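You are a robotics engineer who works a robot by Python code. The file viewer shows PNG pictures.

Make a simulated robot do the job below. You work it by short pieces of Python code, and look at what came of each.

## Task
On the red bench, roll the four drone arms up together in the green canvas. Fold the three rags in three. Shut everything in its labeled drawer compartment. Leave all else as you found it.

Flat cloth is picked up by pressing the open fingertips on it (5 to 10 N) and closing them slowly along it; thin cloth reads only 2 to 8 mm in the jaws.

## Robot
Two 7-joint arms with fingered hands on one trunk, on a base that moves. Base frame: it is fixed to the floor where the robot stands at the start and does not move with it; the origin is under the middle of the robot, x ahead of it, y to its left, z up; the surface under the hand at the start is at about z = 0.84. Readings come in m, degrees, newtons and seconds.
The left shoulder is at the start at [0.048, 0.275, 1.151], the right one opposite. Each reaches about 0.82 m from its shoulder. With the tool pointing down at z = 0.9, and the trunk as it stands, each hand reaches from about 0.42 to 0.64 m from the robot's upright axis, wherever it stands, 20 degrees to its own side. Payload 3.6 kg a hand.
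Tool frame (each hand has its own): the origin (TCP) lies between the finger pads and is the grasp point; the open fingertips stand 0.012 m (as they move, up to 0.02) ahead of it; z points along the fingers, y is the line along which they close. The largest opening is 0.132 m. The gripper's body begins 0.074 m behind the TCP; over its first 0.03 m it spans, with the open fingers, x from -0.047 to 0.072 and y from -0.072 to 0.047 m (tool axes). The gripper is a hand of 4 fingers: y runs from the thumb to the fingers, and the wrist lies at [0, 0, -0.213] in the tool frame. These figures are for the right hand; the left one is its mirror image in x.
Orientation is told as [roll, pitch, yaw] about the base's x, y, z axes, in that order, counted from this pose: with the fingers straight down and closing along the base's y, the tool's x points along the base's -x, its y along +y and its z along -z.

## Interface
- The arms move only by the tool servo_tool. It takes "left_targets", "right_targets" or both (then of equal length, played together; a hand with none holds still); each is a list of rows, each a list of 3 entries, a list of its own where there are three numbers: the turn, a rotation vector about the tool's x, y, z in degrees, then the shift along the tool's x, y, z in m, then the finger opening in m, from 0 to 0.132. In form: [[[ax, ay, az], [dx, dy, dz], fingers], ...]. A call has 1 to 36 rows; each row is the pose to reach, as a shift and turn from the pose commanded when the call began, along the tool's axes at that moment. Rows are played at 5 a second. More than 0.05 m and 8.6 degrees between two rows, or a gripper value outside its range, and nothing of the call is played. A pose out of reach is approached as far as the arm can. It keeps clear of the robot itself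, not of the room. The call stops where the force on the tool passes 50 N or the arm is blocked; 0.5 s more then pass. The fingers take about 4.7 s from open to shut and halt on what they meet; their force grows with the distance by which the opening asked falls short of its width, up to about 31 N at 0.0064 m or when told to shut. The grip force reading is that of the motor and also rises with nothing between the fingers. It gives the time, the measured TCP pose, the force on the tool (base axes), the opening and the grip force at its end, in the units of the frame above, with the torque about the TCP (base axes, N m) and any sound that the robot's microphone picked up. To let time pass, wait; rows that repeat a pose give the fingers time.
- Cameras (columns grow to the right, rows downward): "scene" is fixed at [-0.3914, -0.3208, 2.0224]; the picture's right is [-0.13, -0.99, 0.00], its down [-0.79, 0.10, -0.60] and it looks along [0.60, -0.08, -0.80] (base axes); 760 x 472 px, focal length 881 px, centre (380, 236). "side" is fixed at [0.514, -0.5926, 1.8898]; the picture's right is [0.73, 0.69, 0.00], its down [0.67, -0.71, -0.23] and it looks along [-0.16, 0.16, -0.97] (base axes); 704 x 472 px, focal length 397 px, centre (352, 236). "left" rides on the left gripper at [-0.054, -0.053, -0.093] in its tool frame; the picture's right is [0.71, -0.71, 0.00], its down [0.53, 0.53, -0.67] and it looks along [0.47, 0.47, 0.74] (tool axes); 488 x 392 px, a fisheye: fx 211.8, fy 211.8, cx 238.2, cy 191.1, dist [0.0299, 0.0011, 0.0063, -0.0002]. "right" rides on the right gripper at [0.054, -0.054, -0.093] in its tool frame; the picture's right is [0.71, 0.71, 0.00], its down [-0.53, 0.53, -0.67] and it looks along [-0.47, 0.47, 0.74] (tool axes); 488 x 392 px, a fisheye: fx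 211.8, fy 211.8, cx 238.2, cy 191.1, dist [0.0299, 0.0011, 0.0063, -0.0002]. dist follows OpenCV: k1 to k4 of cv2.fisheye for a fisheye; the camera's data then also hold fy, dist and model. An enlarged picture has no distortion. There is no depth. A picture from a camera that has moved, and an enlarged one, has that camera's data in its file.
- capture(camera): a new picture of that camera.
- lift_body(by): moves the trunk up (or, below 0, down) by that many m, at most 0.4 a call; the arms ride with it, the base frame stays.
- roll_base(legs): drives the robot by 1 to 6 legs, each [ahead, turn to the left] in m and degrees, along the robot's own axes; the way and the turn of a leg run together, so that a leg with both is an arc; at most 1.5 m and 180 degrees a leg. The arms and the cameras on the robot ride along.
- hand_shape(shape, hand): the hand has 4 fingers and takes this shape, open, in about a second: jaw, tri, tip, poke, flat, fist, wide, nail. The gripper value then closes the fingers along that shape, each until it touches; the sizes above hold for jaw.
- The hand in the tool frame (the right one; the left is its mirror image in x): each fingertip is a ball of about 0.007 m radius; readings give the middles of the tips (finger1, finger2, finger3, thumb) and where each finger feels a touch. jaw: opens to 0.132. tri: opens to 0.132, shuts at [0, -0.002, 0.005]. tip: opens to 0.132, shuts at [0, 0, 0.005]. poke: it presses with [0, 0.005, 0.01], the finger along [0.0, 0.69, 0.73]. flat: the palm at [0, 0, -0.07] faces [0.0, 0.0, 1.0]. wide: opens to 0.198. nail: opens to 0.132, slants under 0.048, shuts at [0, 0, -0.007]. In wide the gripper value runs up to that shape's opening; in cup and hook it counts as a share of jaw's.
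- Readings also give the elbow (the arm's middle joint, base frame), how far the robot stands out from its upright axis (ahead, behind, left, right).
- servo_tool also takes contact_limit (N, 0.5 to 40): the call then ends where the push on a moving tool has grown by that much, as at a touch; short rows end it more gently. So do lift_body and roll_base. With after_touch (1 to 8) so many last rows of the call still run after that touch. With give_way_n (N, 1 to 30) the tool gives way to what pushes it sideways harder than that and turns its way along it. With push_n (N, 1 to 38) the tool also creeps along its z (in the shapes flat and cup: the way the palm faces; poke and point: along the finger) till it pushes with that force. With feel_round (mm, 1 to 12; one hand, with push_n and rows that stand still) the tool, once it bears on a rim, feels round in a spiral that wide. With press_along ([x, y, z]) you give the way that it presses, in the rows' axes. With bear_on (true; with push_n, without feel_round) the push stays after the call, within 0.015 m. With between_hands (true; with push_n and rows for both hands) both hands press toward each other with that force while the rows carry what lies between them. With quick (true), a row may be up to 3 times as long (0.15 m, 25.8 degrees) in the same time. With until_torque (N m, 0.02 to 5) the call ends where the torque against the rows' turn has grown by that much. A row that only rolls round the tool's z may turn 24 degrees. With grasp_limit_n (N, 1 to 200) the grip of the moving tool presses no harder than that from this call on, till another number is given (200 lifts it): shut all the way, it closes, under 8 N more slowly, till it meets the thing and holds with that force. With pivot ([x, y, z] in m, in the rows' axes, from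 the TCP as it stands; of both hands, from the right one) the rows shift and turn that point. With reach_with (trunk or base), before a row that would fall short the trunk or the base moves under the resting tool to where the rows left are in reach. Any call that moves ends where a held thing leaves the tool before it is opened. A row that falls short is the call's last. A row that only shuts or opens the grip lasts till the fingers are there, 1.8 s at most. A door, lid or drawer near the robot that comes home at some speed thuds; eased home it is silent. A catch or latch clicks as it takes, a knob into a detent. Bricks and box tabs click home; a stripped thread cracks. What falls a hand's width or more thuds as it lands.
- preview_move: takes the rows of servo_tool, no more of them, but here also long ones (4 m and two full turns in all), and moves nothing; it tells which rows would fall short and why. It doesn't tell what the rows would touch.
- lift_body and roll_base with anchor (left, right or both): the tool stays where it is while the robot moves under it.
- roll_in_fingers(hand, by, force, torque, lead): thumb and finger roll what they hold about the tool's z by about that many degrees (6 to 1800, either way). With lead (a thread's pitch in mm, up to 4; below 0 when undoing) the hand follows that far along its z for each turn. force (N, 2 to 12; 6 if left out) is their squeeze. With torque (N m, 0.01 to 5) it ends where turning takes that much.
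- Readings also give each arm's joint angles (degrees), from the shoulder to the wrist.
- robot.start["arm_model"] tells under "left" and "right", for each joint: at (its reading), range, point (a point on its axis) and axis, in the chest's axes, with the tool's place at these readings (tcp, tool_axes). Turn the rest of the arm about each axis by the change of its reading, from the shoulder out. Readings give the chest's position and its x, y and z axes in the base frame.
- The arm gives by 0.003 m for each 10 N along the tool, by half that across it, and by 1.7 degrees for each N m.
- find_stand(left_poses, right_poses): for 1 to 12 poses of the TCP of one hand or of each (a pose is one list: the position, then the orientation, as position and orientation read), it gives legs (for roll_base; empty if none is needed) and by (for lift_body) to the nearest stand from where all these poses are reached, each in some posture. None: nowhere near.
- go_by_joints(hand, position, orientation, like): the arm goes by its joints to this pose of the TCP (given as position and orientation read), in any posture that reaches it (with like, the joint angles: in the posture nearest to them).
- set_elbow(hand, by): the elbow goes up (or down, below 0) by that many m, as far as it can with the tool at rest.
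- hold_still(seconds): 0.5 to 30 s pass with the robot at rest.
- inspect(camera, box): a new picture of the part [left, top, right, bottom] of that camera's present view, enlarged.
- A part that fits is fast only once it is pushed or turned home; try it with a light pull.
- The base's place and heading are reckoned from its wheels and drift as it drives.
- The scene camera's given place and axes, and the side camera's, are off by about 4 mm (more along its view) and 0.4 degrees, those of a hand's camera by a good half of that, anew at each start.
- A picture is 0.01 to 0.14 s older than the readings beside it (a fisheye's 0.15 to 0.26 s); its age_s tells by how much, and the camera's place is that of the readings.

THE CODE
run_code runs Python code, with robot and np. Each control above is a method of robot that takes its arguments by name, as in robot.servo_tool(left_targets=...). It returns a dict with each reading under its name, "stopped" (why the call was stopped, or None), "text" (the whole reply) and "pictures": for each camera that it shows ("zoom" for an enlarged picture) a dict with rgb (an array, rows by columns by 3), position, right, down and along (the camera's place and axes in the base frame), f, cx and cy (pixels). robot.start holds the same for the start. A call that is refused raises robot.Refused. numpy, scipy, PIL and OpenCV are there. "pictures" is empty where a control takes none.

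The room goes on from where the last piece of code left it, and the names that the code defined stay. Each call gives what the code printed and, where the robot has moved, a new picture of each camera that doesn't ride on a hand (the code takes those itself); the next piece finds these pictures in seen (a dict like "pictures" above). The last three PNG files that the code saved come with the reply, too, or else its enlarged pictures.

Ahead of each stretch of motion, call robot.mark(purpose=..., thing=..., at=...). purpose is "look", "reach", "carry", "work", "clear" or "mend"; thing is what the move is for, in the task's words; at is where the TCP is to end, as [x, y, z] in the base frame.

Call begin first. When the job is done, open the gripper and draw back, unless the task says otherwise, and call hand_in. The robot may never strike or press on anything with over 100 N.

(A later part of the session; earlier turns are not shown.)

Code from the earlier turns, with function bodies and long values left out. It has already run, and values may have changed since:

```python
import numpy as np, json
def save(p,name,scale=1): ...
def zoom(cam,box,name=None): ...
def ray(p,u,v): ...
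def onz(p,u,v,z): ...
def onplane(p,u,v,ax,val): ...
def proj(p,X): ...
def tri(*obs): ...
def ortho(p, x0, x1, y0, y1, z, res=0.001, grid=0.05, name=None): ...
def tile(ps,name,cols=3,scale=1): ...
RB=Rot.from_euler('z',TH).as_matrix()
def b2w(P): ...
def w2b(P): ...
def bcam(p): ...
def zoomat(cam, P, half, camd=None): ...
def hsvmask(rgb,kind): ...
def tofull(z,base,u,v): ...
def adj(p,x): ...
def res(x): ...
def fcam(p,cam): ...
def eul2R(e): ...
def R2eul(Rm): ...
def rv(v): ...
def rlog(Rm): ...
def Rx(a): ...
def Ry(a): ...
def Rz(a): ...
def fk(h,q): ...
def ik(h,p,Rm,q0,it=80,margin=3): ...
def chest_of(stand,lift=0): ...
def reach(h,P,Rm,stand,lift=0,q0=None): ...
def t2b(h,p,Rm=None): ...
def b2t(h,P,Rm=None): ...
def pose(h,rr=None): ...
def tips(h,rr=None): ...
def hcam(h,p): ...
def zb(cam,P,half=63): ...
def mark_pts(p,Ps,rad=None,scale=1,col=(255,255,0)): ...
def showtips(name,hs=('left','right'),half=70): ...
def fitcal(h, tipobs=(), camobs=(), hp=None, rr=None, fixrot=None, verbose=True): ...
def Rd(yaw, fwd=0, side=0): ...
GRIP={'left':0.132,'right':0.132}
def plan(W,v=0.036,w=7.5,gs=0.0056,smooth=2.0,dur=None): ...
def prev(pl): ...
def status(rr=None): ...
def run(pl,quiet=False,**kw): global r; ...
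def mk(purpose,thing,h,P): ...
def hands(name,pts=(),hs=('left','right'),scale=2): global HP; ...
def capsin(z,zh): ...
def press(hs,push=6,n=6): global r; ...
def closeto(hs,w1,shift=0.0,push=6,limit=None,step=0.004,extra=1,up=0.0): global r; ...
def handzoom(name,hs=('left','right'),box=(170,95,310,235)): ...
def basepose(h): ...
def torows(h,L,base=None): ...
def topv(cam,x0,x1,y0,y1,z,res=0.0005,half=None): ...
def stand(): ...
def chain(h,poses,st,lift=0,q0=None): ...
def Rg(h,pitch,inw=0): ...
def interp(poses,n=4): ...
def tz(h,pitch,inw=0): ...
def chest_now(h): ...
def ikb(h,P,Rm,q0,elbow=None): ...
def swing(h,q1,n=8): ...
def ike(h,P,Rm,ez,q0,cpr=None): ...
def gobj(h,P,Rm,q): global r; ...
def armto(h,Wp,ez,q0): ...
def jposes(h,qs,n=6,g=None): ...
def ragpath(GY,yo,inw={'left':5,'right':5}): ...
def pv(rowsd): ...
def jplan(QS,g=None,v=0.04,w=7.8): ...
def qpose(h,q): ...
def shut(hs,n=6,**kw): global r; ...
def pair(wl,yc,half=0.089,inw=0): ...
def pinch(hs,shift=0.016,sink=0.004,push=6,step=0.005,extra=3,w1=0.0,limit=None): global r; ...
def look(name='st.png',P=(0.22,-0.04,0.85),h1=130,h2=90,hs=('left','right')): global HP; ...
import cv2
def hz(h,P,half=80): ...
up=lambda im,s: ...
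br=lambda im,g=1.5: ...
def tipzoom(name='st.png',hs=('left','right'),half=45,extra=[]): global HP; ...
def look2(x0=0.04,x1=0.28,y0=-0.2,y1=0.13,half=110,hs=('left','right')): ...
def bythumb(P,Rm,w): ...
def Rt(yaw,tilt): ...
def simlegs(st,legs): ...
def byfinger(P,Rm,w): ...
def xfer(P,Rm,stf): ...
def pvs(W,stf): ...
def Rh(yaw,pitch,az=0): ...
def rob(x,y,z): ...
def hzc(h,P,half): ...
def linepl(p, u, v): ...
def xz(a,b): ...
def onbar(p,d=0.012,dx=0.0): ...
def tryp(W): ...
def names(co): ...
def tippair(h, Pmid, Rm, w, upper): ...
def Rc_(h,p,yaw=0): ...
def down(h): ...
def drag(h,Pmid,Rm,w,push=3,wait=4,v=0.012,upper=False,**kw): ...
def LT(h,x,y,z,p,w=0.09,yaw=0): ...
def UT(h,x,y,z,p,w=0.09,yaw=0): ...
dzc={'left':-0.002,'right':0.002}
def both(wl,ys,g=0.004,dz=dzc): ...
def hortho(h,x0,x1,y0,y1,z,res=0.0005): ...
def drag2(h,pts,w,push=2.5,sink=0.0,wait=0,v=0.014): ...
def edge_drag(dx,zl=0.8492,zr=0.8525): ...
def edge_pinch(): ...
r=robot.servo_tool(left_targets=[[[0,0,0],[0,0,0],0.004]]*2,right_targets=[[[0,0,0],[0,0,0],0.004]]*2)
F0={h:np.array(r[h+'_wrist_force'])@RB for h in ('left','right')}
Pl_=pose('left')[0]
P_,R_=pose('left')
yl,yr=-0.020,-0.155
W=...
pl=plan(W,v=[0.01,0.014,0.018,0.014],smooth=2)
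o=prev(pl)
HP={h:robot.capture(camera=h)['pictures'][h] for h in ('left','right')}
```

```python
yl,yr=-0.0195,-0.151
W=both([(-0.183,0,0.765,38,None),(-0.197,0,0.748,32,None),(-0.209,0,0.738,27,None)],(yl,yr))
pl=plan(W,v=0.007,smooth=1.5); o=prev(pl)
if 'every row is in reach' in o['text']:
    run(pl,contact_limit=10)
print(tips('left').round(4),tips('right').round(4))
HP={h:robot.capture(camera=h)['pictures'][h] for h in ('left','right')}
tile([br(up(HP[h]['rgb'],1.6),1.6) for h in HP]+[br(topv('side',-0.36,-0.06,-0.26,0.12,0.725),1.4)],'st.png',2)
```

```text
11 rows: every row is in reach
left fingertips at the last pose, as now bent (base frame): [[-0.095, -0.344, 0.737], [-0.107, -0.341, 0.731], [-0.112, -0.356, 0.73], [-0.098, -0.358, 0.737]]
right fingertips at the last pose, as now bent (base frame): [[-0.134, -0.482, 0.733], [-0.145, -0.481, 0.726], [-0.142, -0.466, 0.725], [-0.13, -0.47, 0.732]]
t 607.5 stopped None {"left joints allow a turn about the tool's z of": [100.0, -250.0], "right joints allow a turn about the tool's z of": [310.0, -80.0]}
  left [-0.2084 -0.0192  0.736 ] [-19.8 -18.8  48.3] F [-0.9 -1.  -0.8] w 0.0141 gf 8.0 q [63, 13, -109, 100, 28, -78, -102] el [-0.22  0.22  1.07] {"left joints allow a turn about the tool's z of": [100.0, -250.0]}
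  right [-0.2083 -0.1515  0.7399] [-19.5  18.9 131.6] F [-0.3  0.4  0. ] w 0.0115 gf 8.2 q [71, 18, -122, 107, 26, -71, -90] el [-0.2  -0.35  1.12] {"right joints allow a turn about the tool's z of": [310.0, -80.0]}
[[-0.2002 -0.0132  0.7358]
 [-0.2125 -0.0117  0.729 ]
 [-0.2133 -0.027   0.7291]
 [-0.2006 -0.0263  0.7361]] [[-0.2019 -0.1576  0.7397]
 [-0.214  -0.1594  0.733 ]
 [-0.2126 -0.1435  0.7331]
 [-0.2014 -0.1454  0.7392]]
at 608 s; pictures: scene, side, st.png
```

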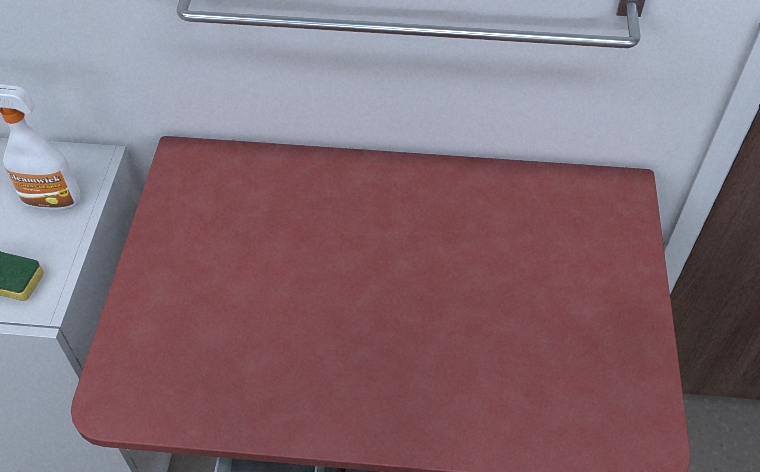

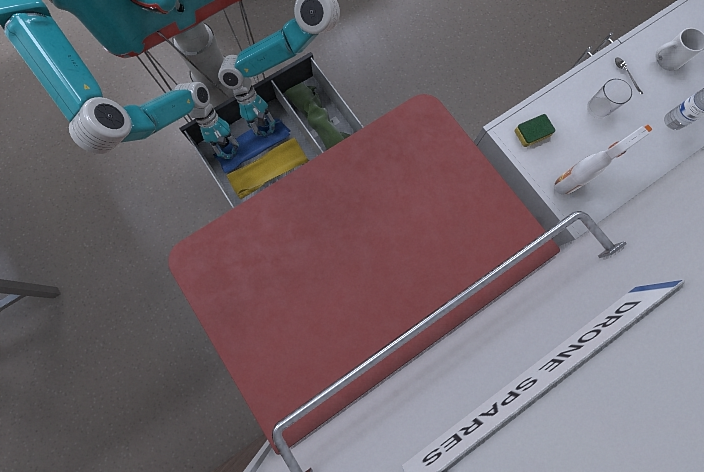

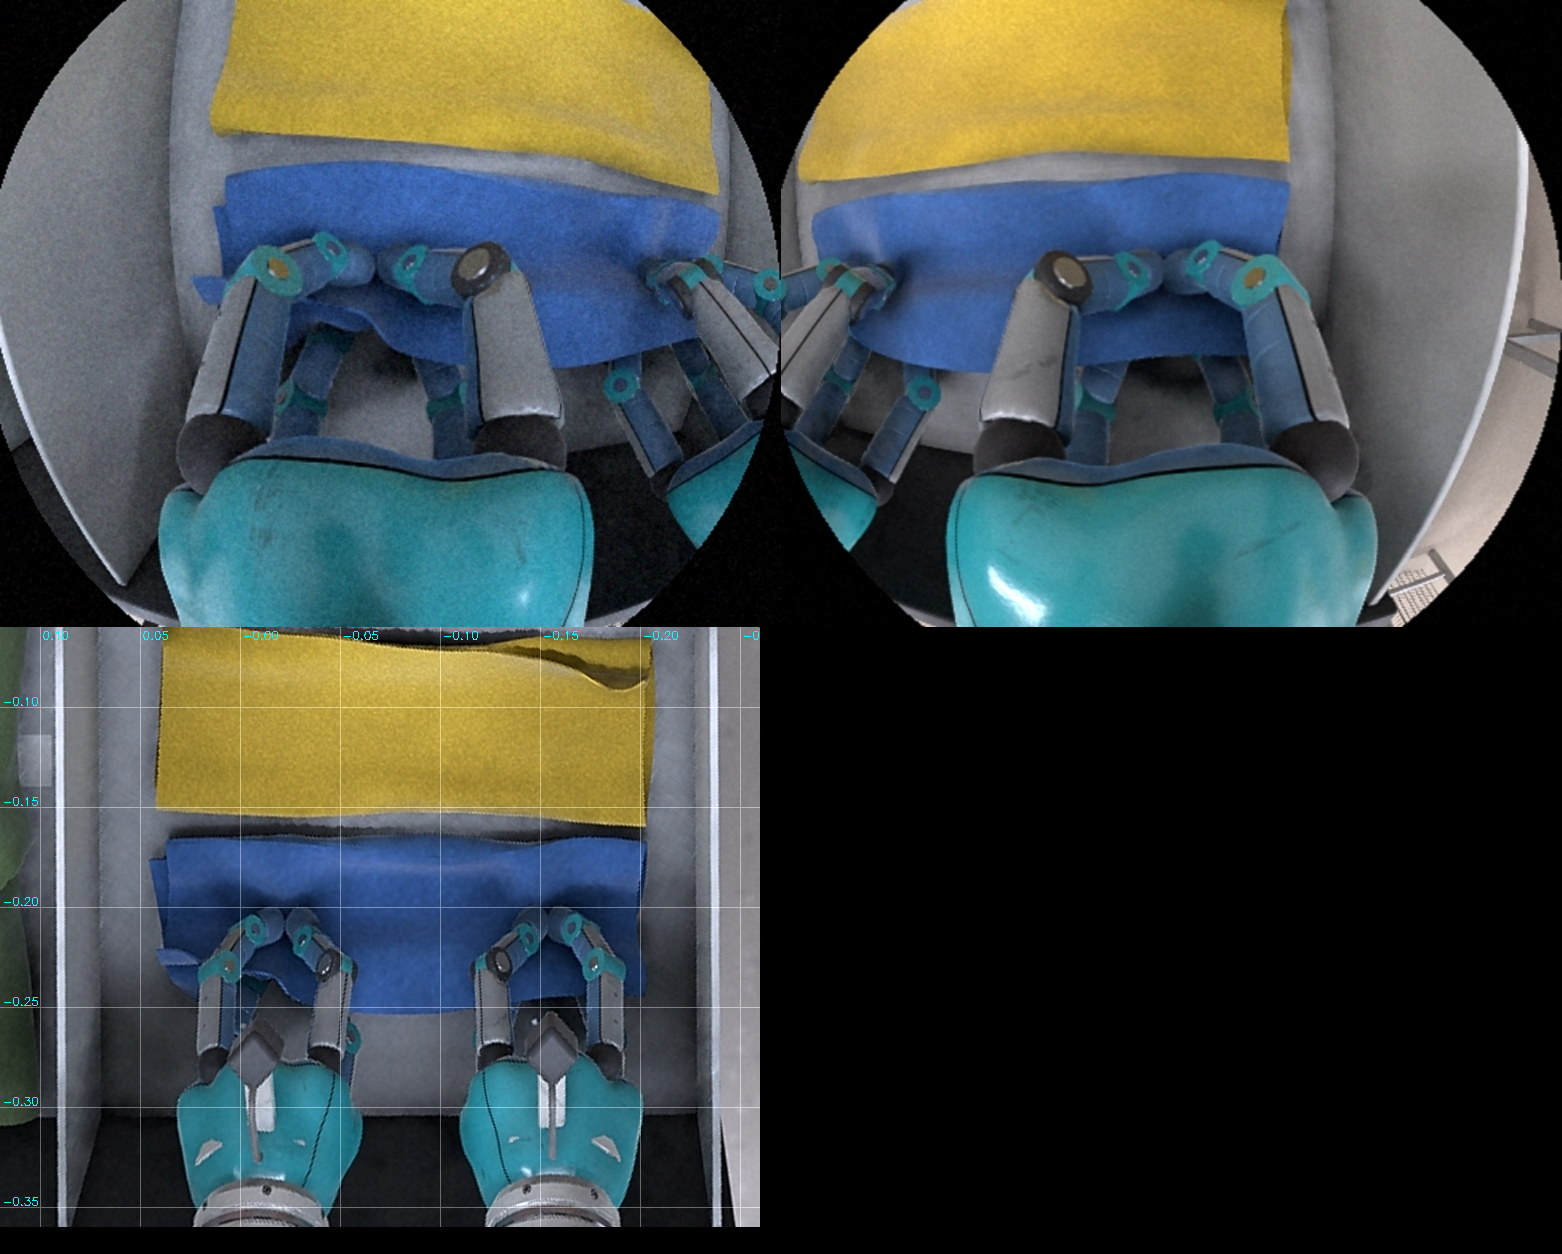

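```python
W={h:[LT(h,-0.219,y,0.729+dzc[h],26,0.028),LT(h,-0.243,y,0.729+dzc[h],19,0.052),LT(h,-0.263,y,0.730+dzc[h],14,0.068),LT(h,-0.263,y,0.755+dzc[h],14,0.068),LT(h,-0.258,y,0.80+dzc[h],16,0.068)] for h,y in (('left',yl),('right',yr))}
for h in W: GRIP[h]=0.012
pl=plan(W,v=[0.01,0.012,0.012,0.015,0.025],smooth=1); o=prev(pl)
if 'every row is in reach' in o['text']:
    mk('clear','blue rag','left',W['left'][-1][0]); run(pl)
HP={h:robot.capture(camera=h)['pictures'][h] for h in ('left','right')}
tile([br(up(HP[h]['rgb'],1.6),1.6) for h in HP]+[br(topv('side',-0.36,-0.04,-0.26,0.24,0.725),1.4)],'st.png',2)
```

```text
15 rows: every row is in reach
left fingertips at the last pose, as now bent (base frame): [[-0.118, -0.338, 0.811], [-0.131, -0.335, 0.807], [-0.136, -0.35, 0.807], [-0.121, -0.352, 0.811]]
right fingertips at the last pose, as now bent (base frame): [[-0.157, -0.476, 0.807], [-0.17, -0.475, 0.802], [-0.166, -0.46, 0.802], [-0.153, -0.465, 0.806]]
t 611.0 stopped None {"left joints allow a turn about the tool's z of": [90.0, -260.0], "right joints allow a turn about the tool's z of": [340.0, -100.0]}
  left [-0.2322 -0.019   0.8113] [-11.6 -11.1  45.9] F [-0.6 -0.4 -0.6] w 0.067 gf 0.1 q [71, 19, -100, 113, 46, -80, -106] el [-0.2   0.24  1.12] {"left joints allow a turn about the tool's z of": [90.0, -260.0]}
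  right [-0.2327 -0.1514  0.8156] [-11.7  11.  134.2] F [-0.4 -0.2 -0.1] w 0.067 gf 0.1 q [82, 25, -116, 121, 43, -67, -95] el [-0.19 -0.36  1.19] {"right joints allow a turn about the tool's z of": [340.0, -100.0]}
at 611 s; pictures: scene, side, st.png
```

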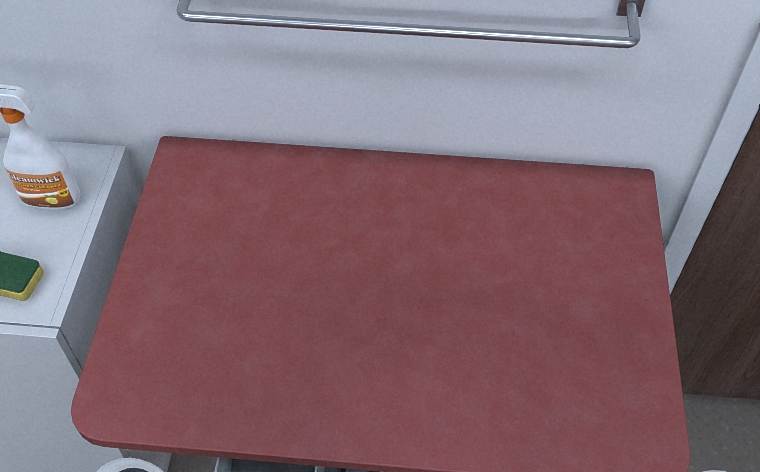

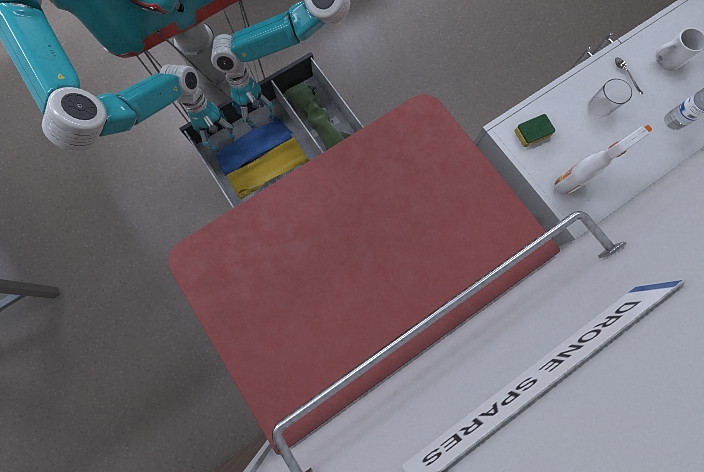

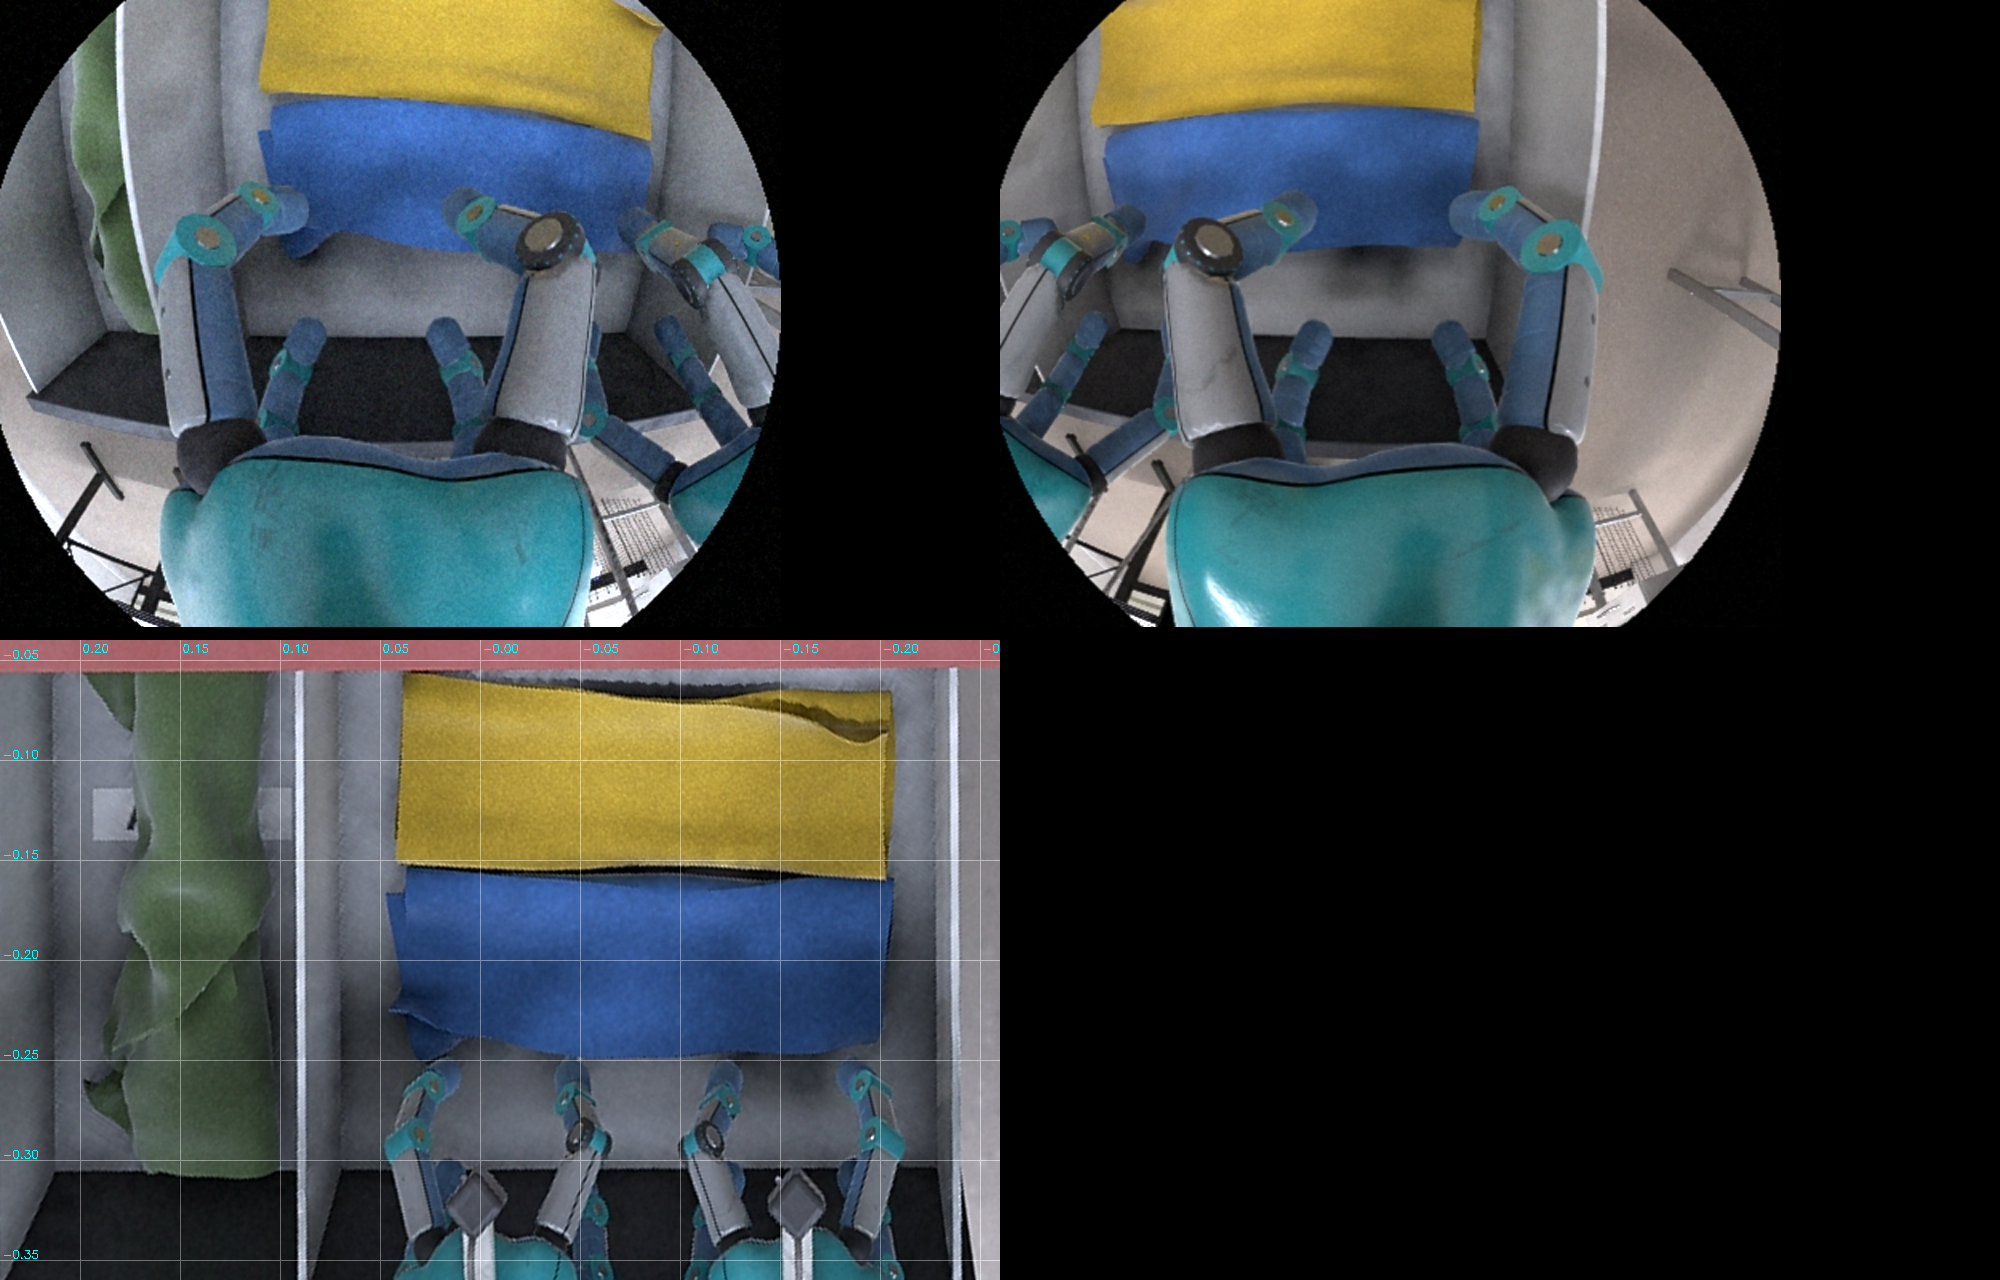

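```python
ims=[br(zb('side',[-0.2,-0.18,0.725],22)['rgb'],2.0),br(zb('side',[-0.2,0.02,0.725],22)['rgb'],2.0),
 br(hz('left',[-0.22,0.02,0.725],50),2.2),br(hz('right',[-0.22,-0.18,0.725],50),2.2),br(hz('left',[-0.22,-0.17,0.725],45),2.2),br(hz('right',[-0.22,0.01,0.725],45),2.2)]
tile(ims,'st.png',2)
```

```text
at 611 s; pictures: st.png
```

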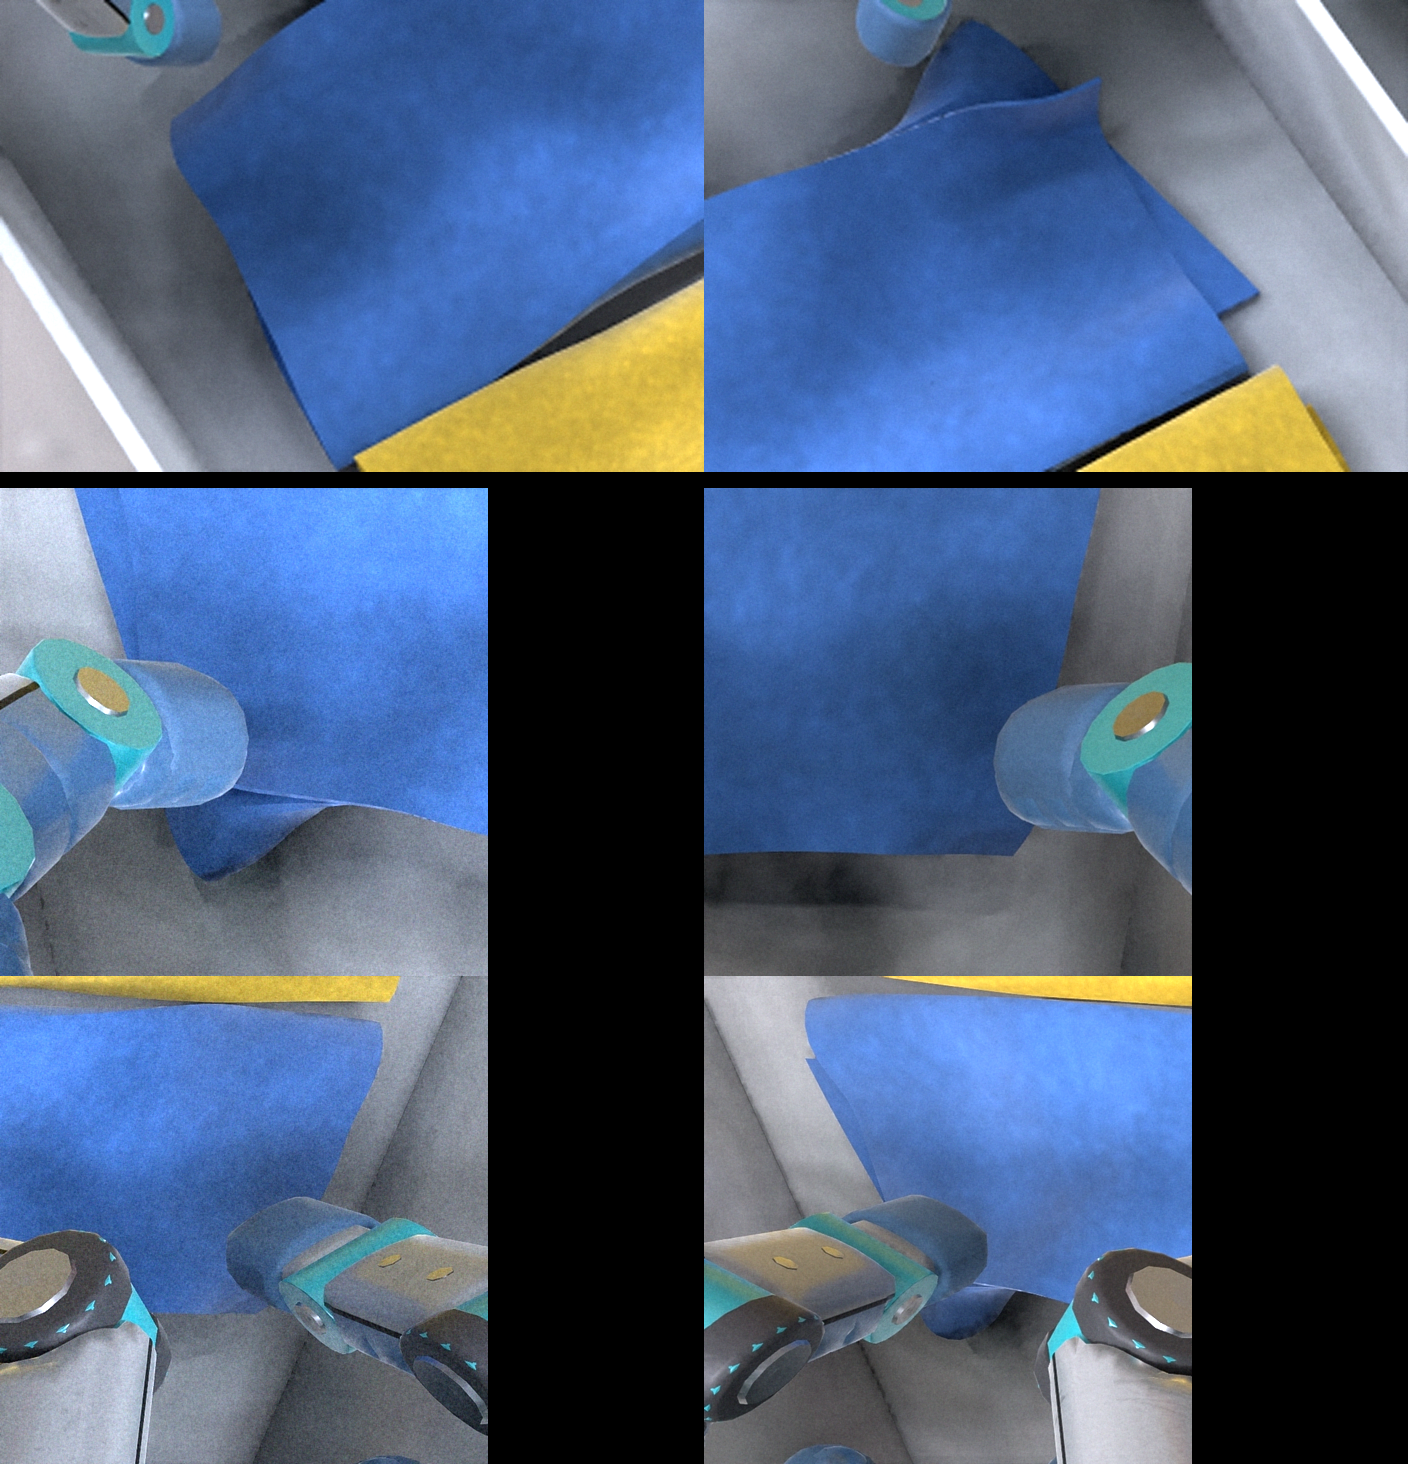

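```python
def hzoom_cam(h,P,half):
    p=hzc(h,P,half); q=hcam(h,p); q['cx']-=0.0; return q
def warp(q,xs,ys,z):
    X,Y=np.meshgrid(xs,ys,indexing='ij'); uv=proj(q,np.stack([X.ravel(),Y.ravel(),np.full(X.size,z)],1))-0.5
    g=np.asarray(q['rgb']).astype(np.float32)
    return cv2.remap(g,uv[:,0].reshape(X.shape).astype(np.float32),uv[:,1].reshape(X.shape).astype(np.float32),cv2.INTER_LINEAR)
xs_=np.arange(-0.10,-0.275,-0.0005); ys_=np.arange(0.06,-0.22,-0.0005)
def avgcam(h,P,half,n=4):
    q=hzoom_cam(h,P,half); acc=np.asarray(q['rgb']).astype(np.float32)
    for k in range(n-1): acc+=np.asarray(hzc(h,P,half)['rgb']).astype(np.float32)
    q['rgb']=acc/n; return q
qL=avgcam('left',[-0.19,-0.07,0.728],135,2); qR=avgcam('right',[-0.19,-0.09,0.728],135,2)
print(qL['position'].round(3),qR['position'].round(3),qL.get('model'),qL['f'])
tile([br(warp(q,xs_,ys_,0.728),2.0) for q in (qL,qR)]+[br(topv('side',-0.275,-0.10,-0.22,0.06,0.728),1.8)],'st.png',1,scale=1.6)
```

```text
[-0.184 -0.019  0.921] [-0.185 -0.153  0.927] None 182.7
at 611 s; pictures: st.png
```

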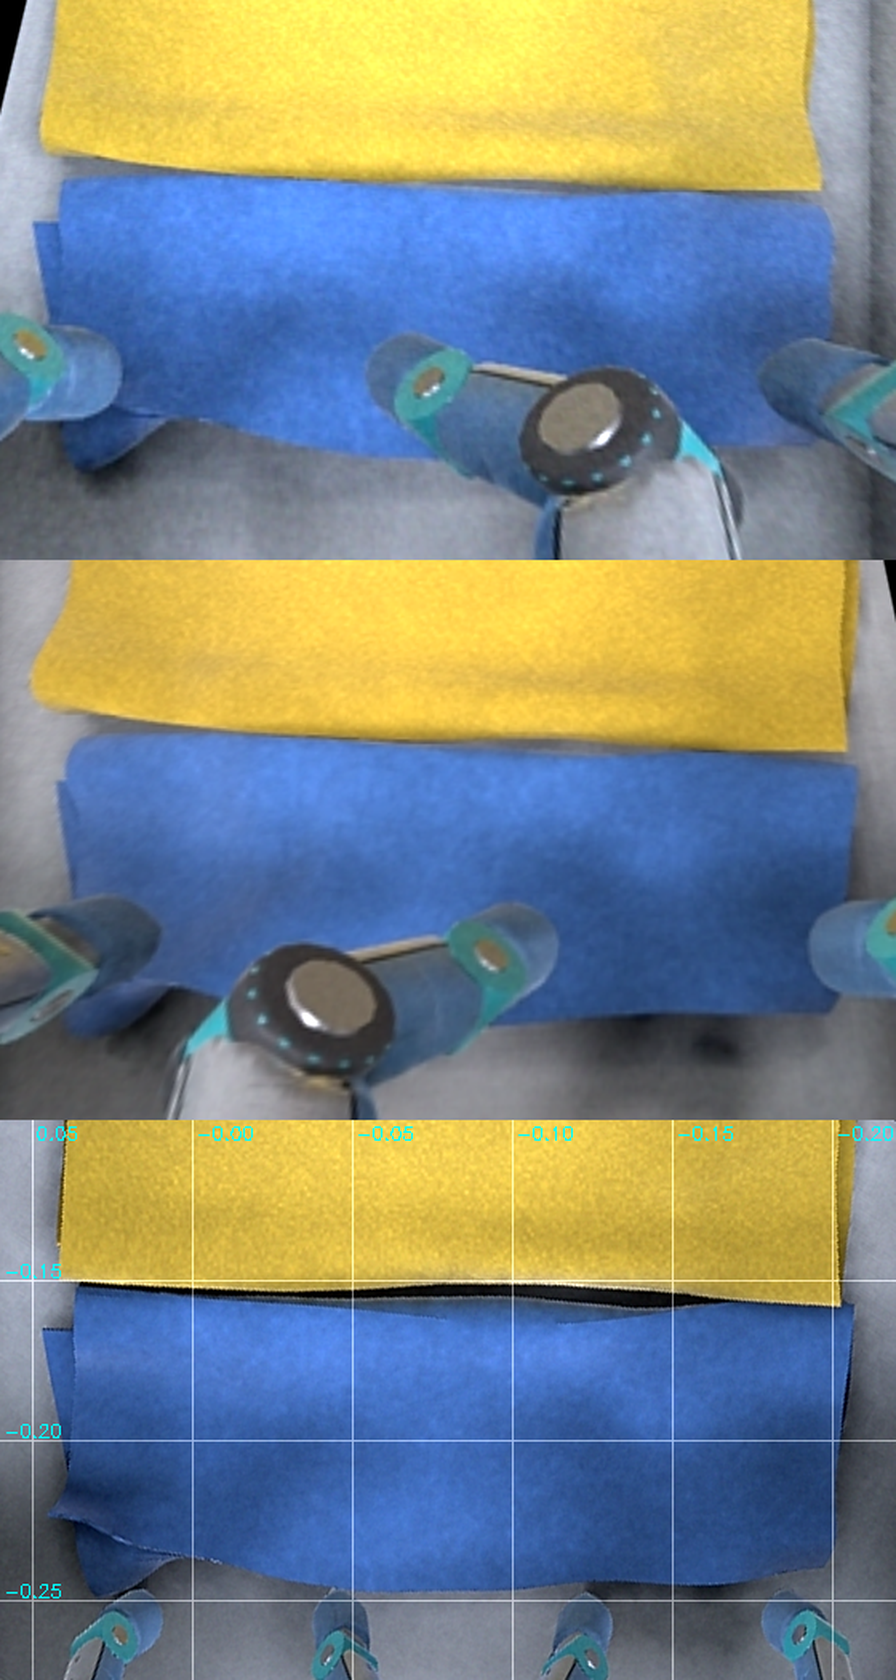

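```python
Pr_=pose('right')[0]
W={'right':[([-0.236,-0.155,0.835],Rd(105,16),0.067),([-0.243,-0.16,0.852],Rd(45,17),0.067),([-0.25,-0.16,0.858],Rd(-45,18),0.067)]}
pl=plan(W,w=8.0,smooth=1); o=prev(pl)
if 'every row is in reach' in o['text']:
    mk('look','blue rag','right',W['right'][-1][0]); run(pl)
    HP={h:robot.capture(camera=h)['pictures'][h] for h in ('left','right')}
    print(hcam('right',HP['right'])['position'])
    ims=[br(up(HP['right']['rgb'],1.5),1.8)]+[br(up(hz('right',[-0.235,y,0.728],42),1.5)[::-1,::-1],2.6) for y in (0.0,-0.08,-0.16)]
    tile(ims,'st.png',2)
```

```text
24 rows: right hand would fall short: row 24 (row 24: the arm would meet the robot's body; short by 0.0 m and 67.0 degrees; another posture of the arm reaches the last pose; with reach_with the robot looks for a place from which the rows are in reach)
right fingertips at the last pose, as now bent (base frame): [[-0.199, -0.44, 0.837], [-0.146, -0.453, 0.855], [-0.16, -0.508, 0.855], [-0.212, -0.496, 0.836]]
at 611 s; pictures: scene, side
```

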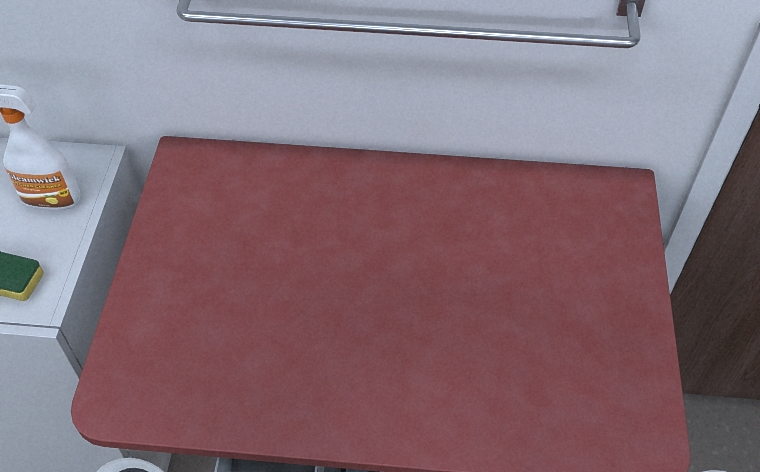

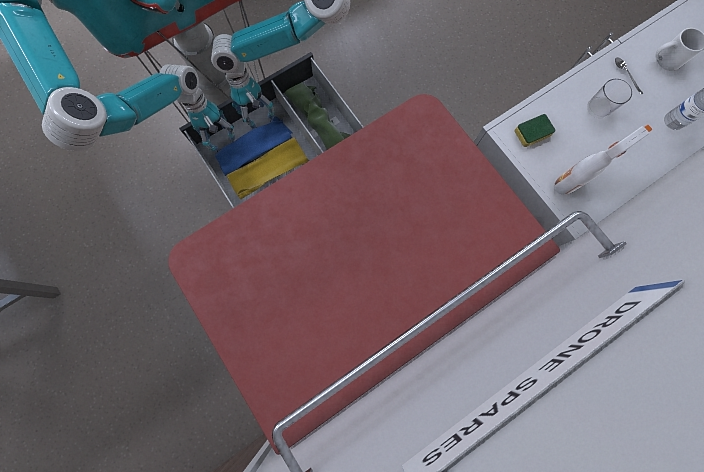

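```python
W={'right':[([-0.236,-0.155,0.835],Rd(105,16),0.067),([-0.243,-0.16,0.852],Rd(45,17),0.067),([-0.253,-0.16,0.858],Rd(-25,18),0.067)]}
pl=plan(W,w=8.0,smooth=1); o=prev(pl)
if 'every row is in reach' in o['text']:
    mk('look','blue rag','right',W['right'][-1][0]); run(pl)
    HP={h:robot.capture(camera=h)['pictures'][h] for h in ('left','right')}
    print(hcam('right',HP['right'])['position'])
    ims=[br(up(HP['right']['rgb'],1.5),1.8)]+[br(up(hz('right',[-0.235,y,0.728],42),1.5)[::-1,::-1],2.6) for y in (0.0,-0.08,-0.16)]
    tile(ims,'st.png',2)
```

```text
22 rows: every row is in reach
right fingertips at the last pose, as now bent (base frame): [[-0.212, -0.449, 0.834], [-0.158, -0.442, 0.851], [-0.152, -0.498, 0.857], [-0.206, -0.506, 0.84]]
t 615.9 stopped None {"right joints allow a turn about the tool's z of": [190.0, -260.0]}
  left [-0.2321 -0.0191  0.8112] [-11.5 -11.1  45.9] F [-0.5 -0.7 -0.6] w 0.067 gf 0.1 q [71, 19, -100, 113, 46, -80, -106] el [-0.2   0.24  1.12] {}
  right [-0.2527 -0.1601  0.8577] [  7.9 -16.4 -26.4] F [-0.6 -0.2 -0.3] w 0.067 gf 0.0 q [41, 30, -76, 131, 28, -104, 30] el [-0.29 -0.45  1.02] {"right joints allow a turn about the tool's z of": [190.0, -260.0]}
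[-0.34888154 -0.18685346  0.92503317]
at 616 s; pictures: scene, side, st.png
```

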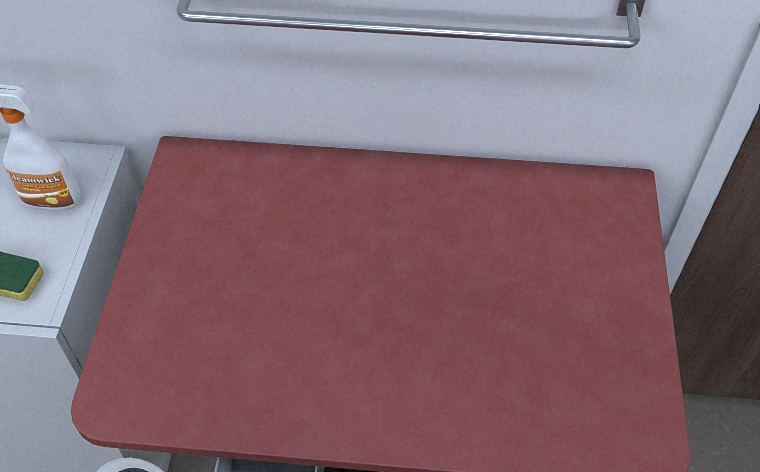

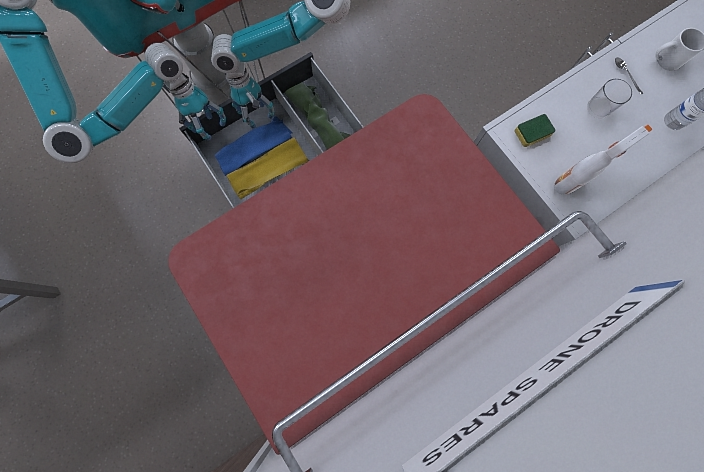

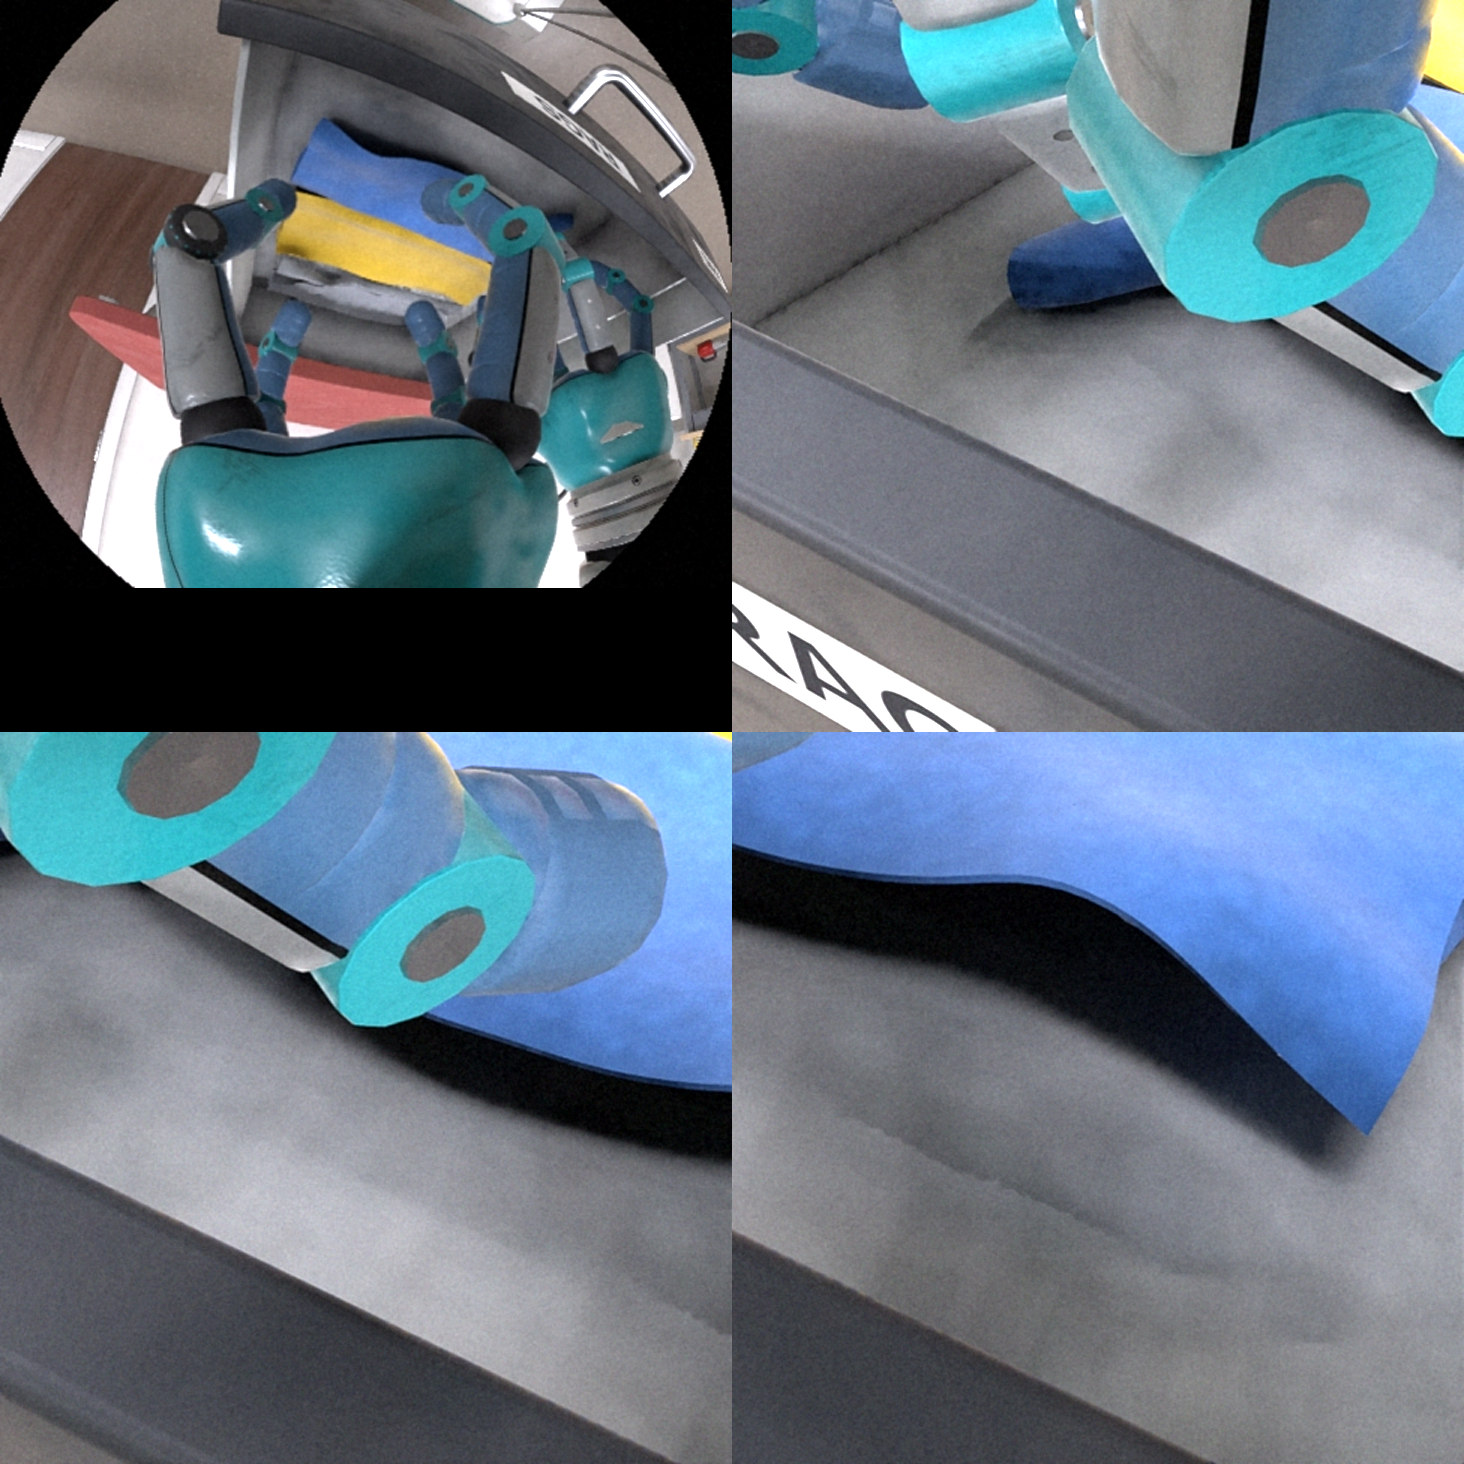

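```python
q=avgcam('right',[-0.232,-0.14,0.725],60,8)
g=np.clip((q['rgb']/255.)**0.45*255*1.5,0,255).astype(np.uint8)[::-1,::-1]
q2=avgcam('right',[-0.21,-0.1,0.725],130,4)
o_=ortho(dict(q2,rgb=np.clip((q2['rgb']/255.)**0.5*255*1.3,0,255).astype(np.uint8)),-0.28,-0.02,-0.24,0.08,0.719,res=0.0004,grid=0.05)
tile([up(np.ascontiguousarray(g),1.6),o_,br(up(hz('right',[-0.04,-0.13,0.728],50),1.5)[::-1,::-1],2.4)],'st.png',2)
```

```text
at 616 s; pictures: st.png
```

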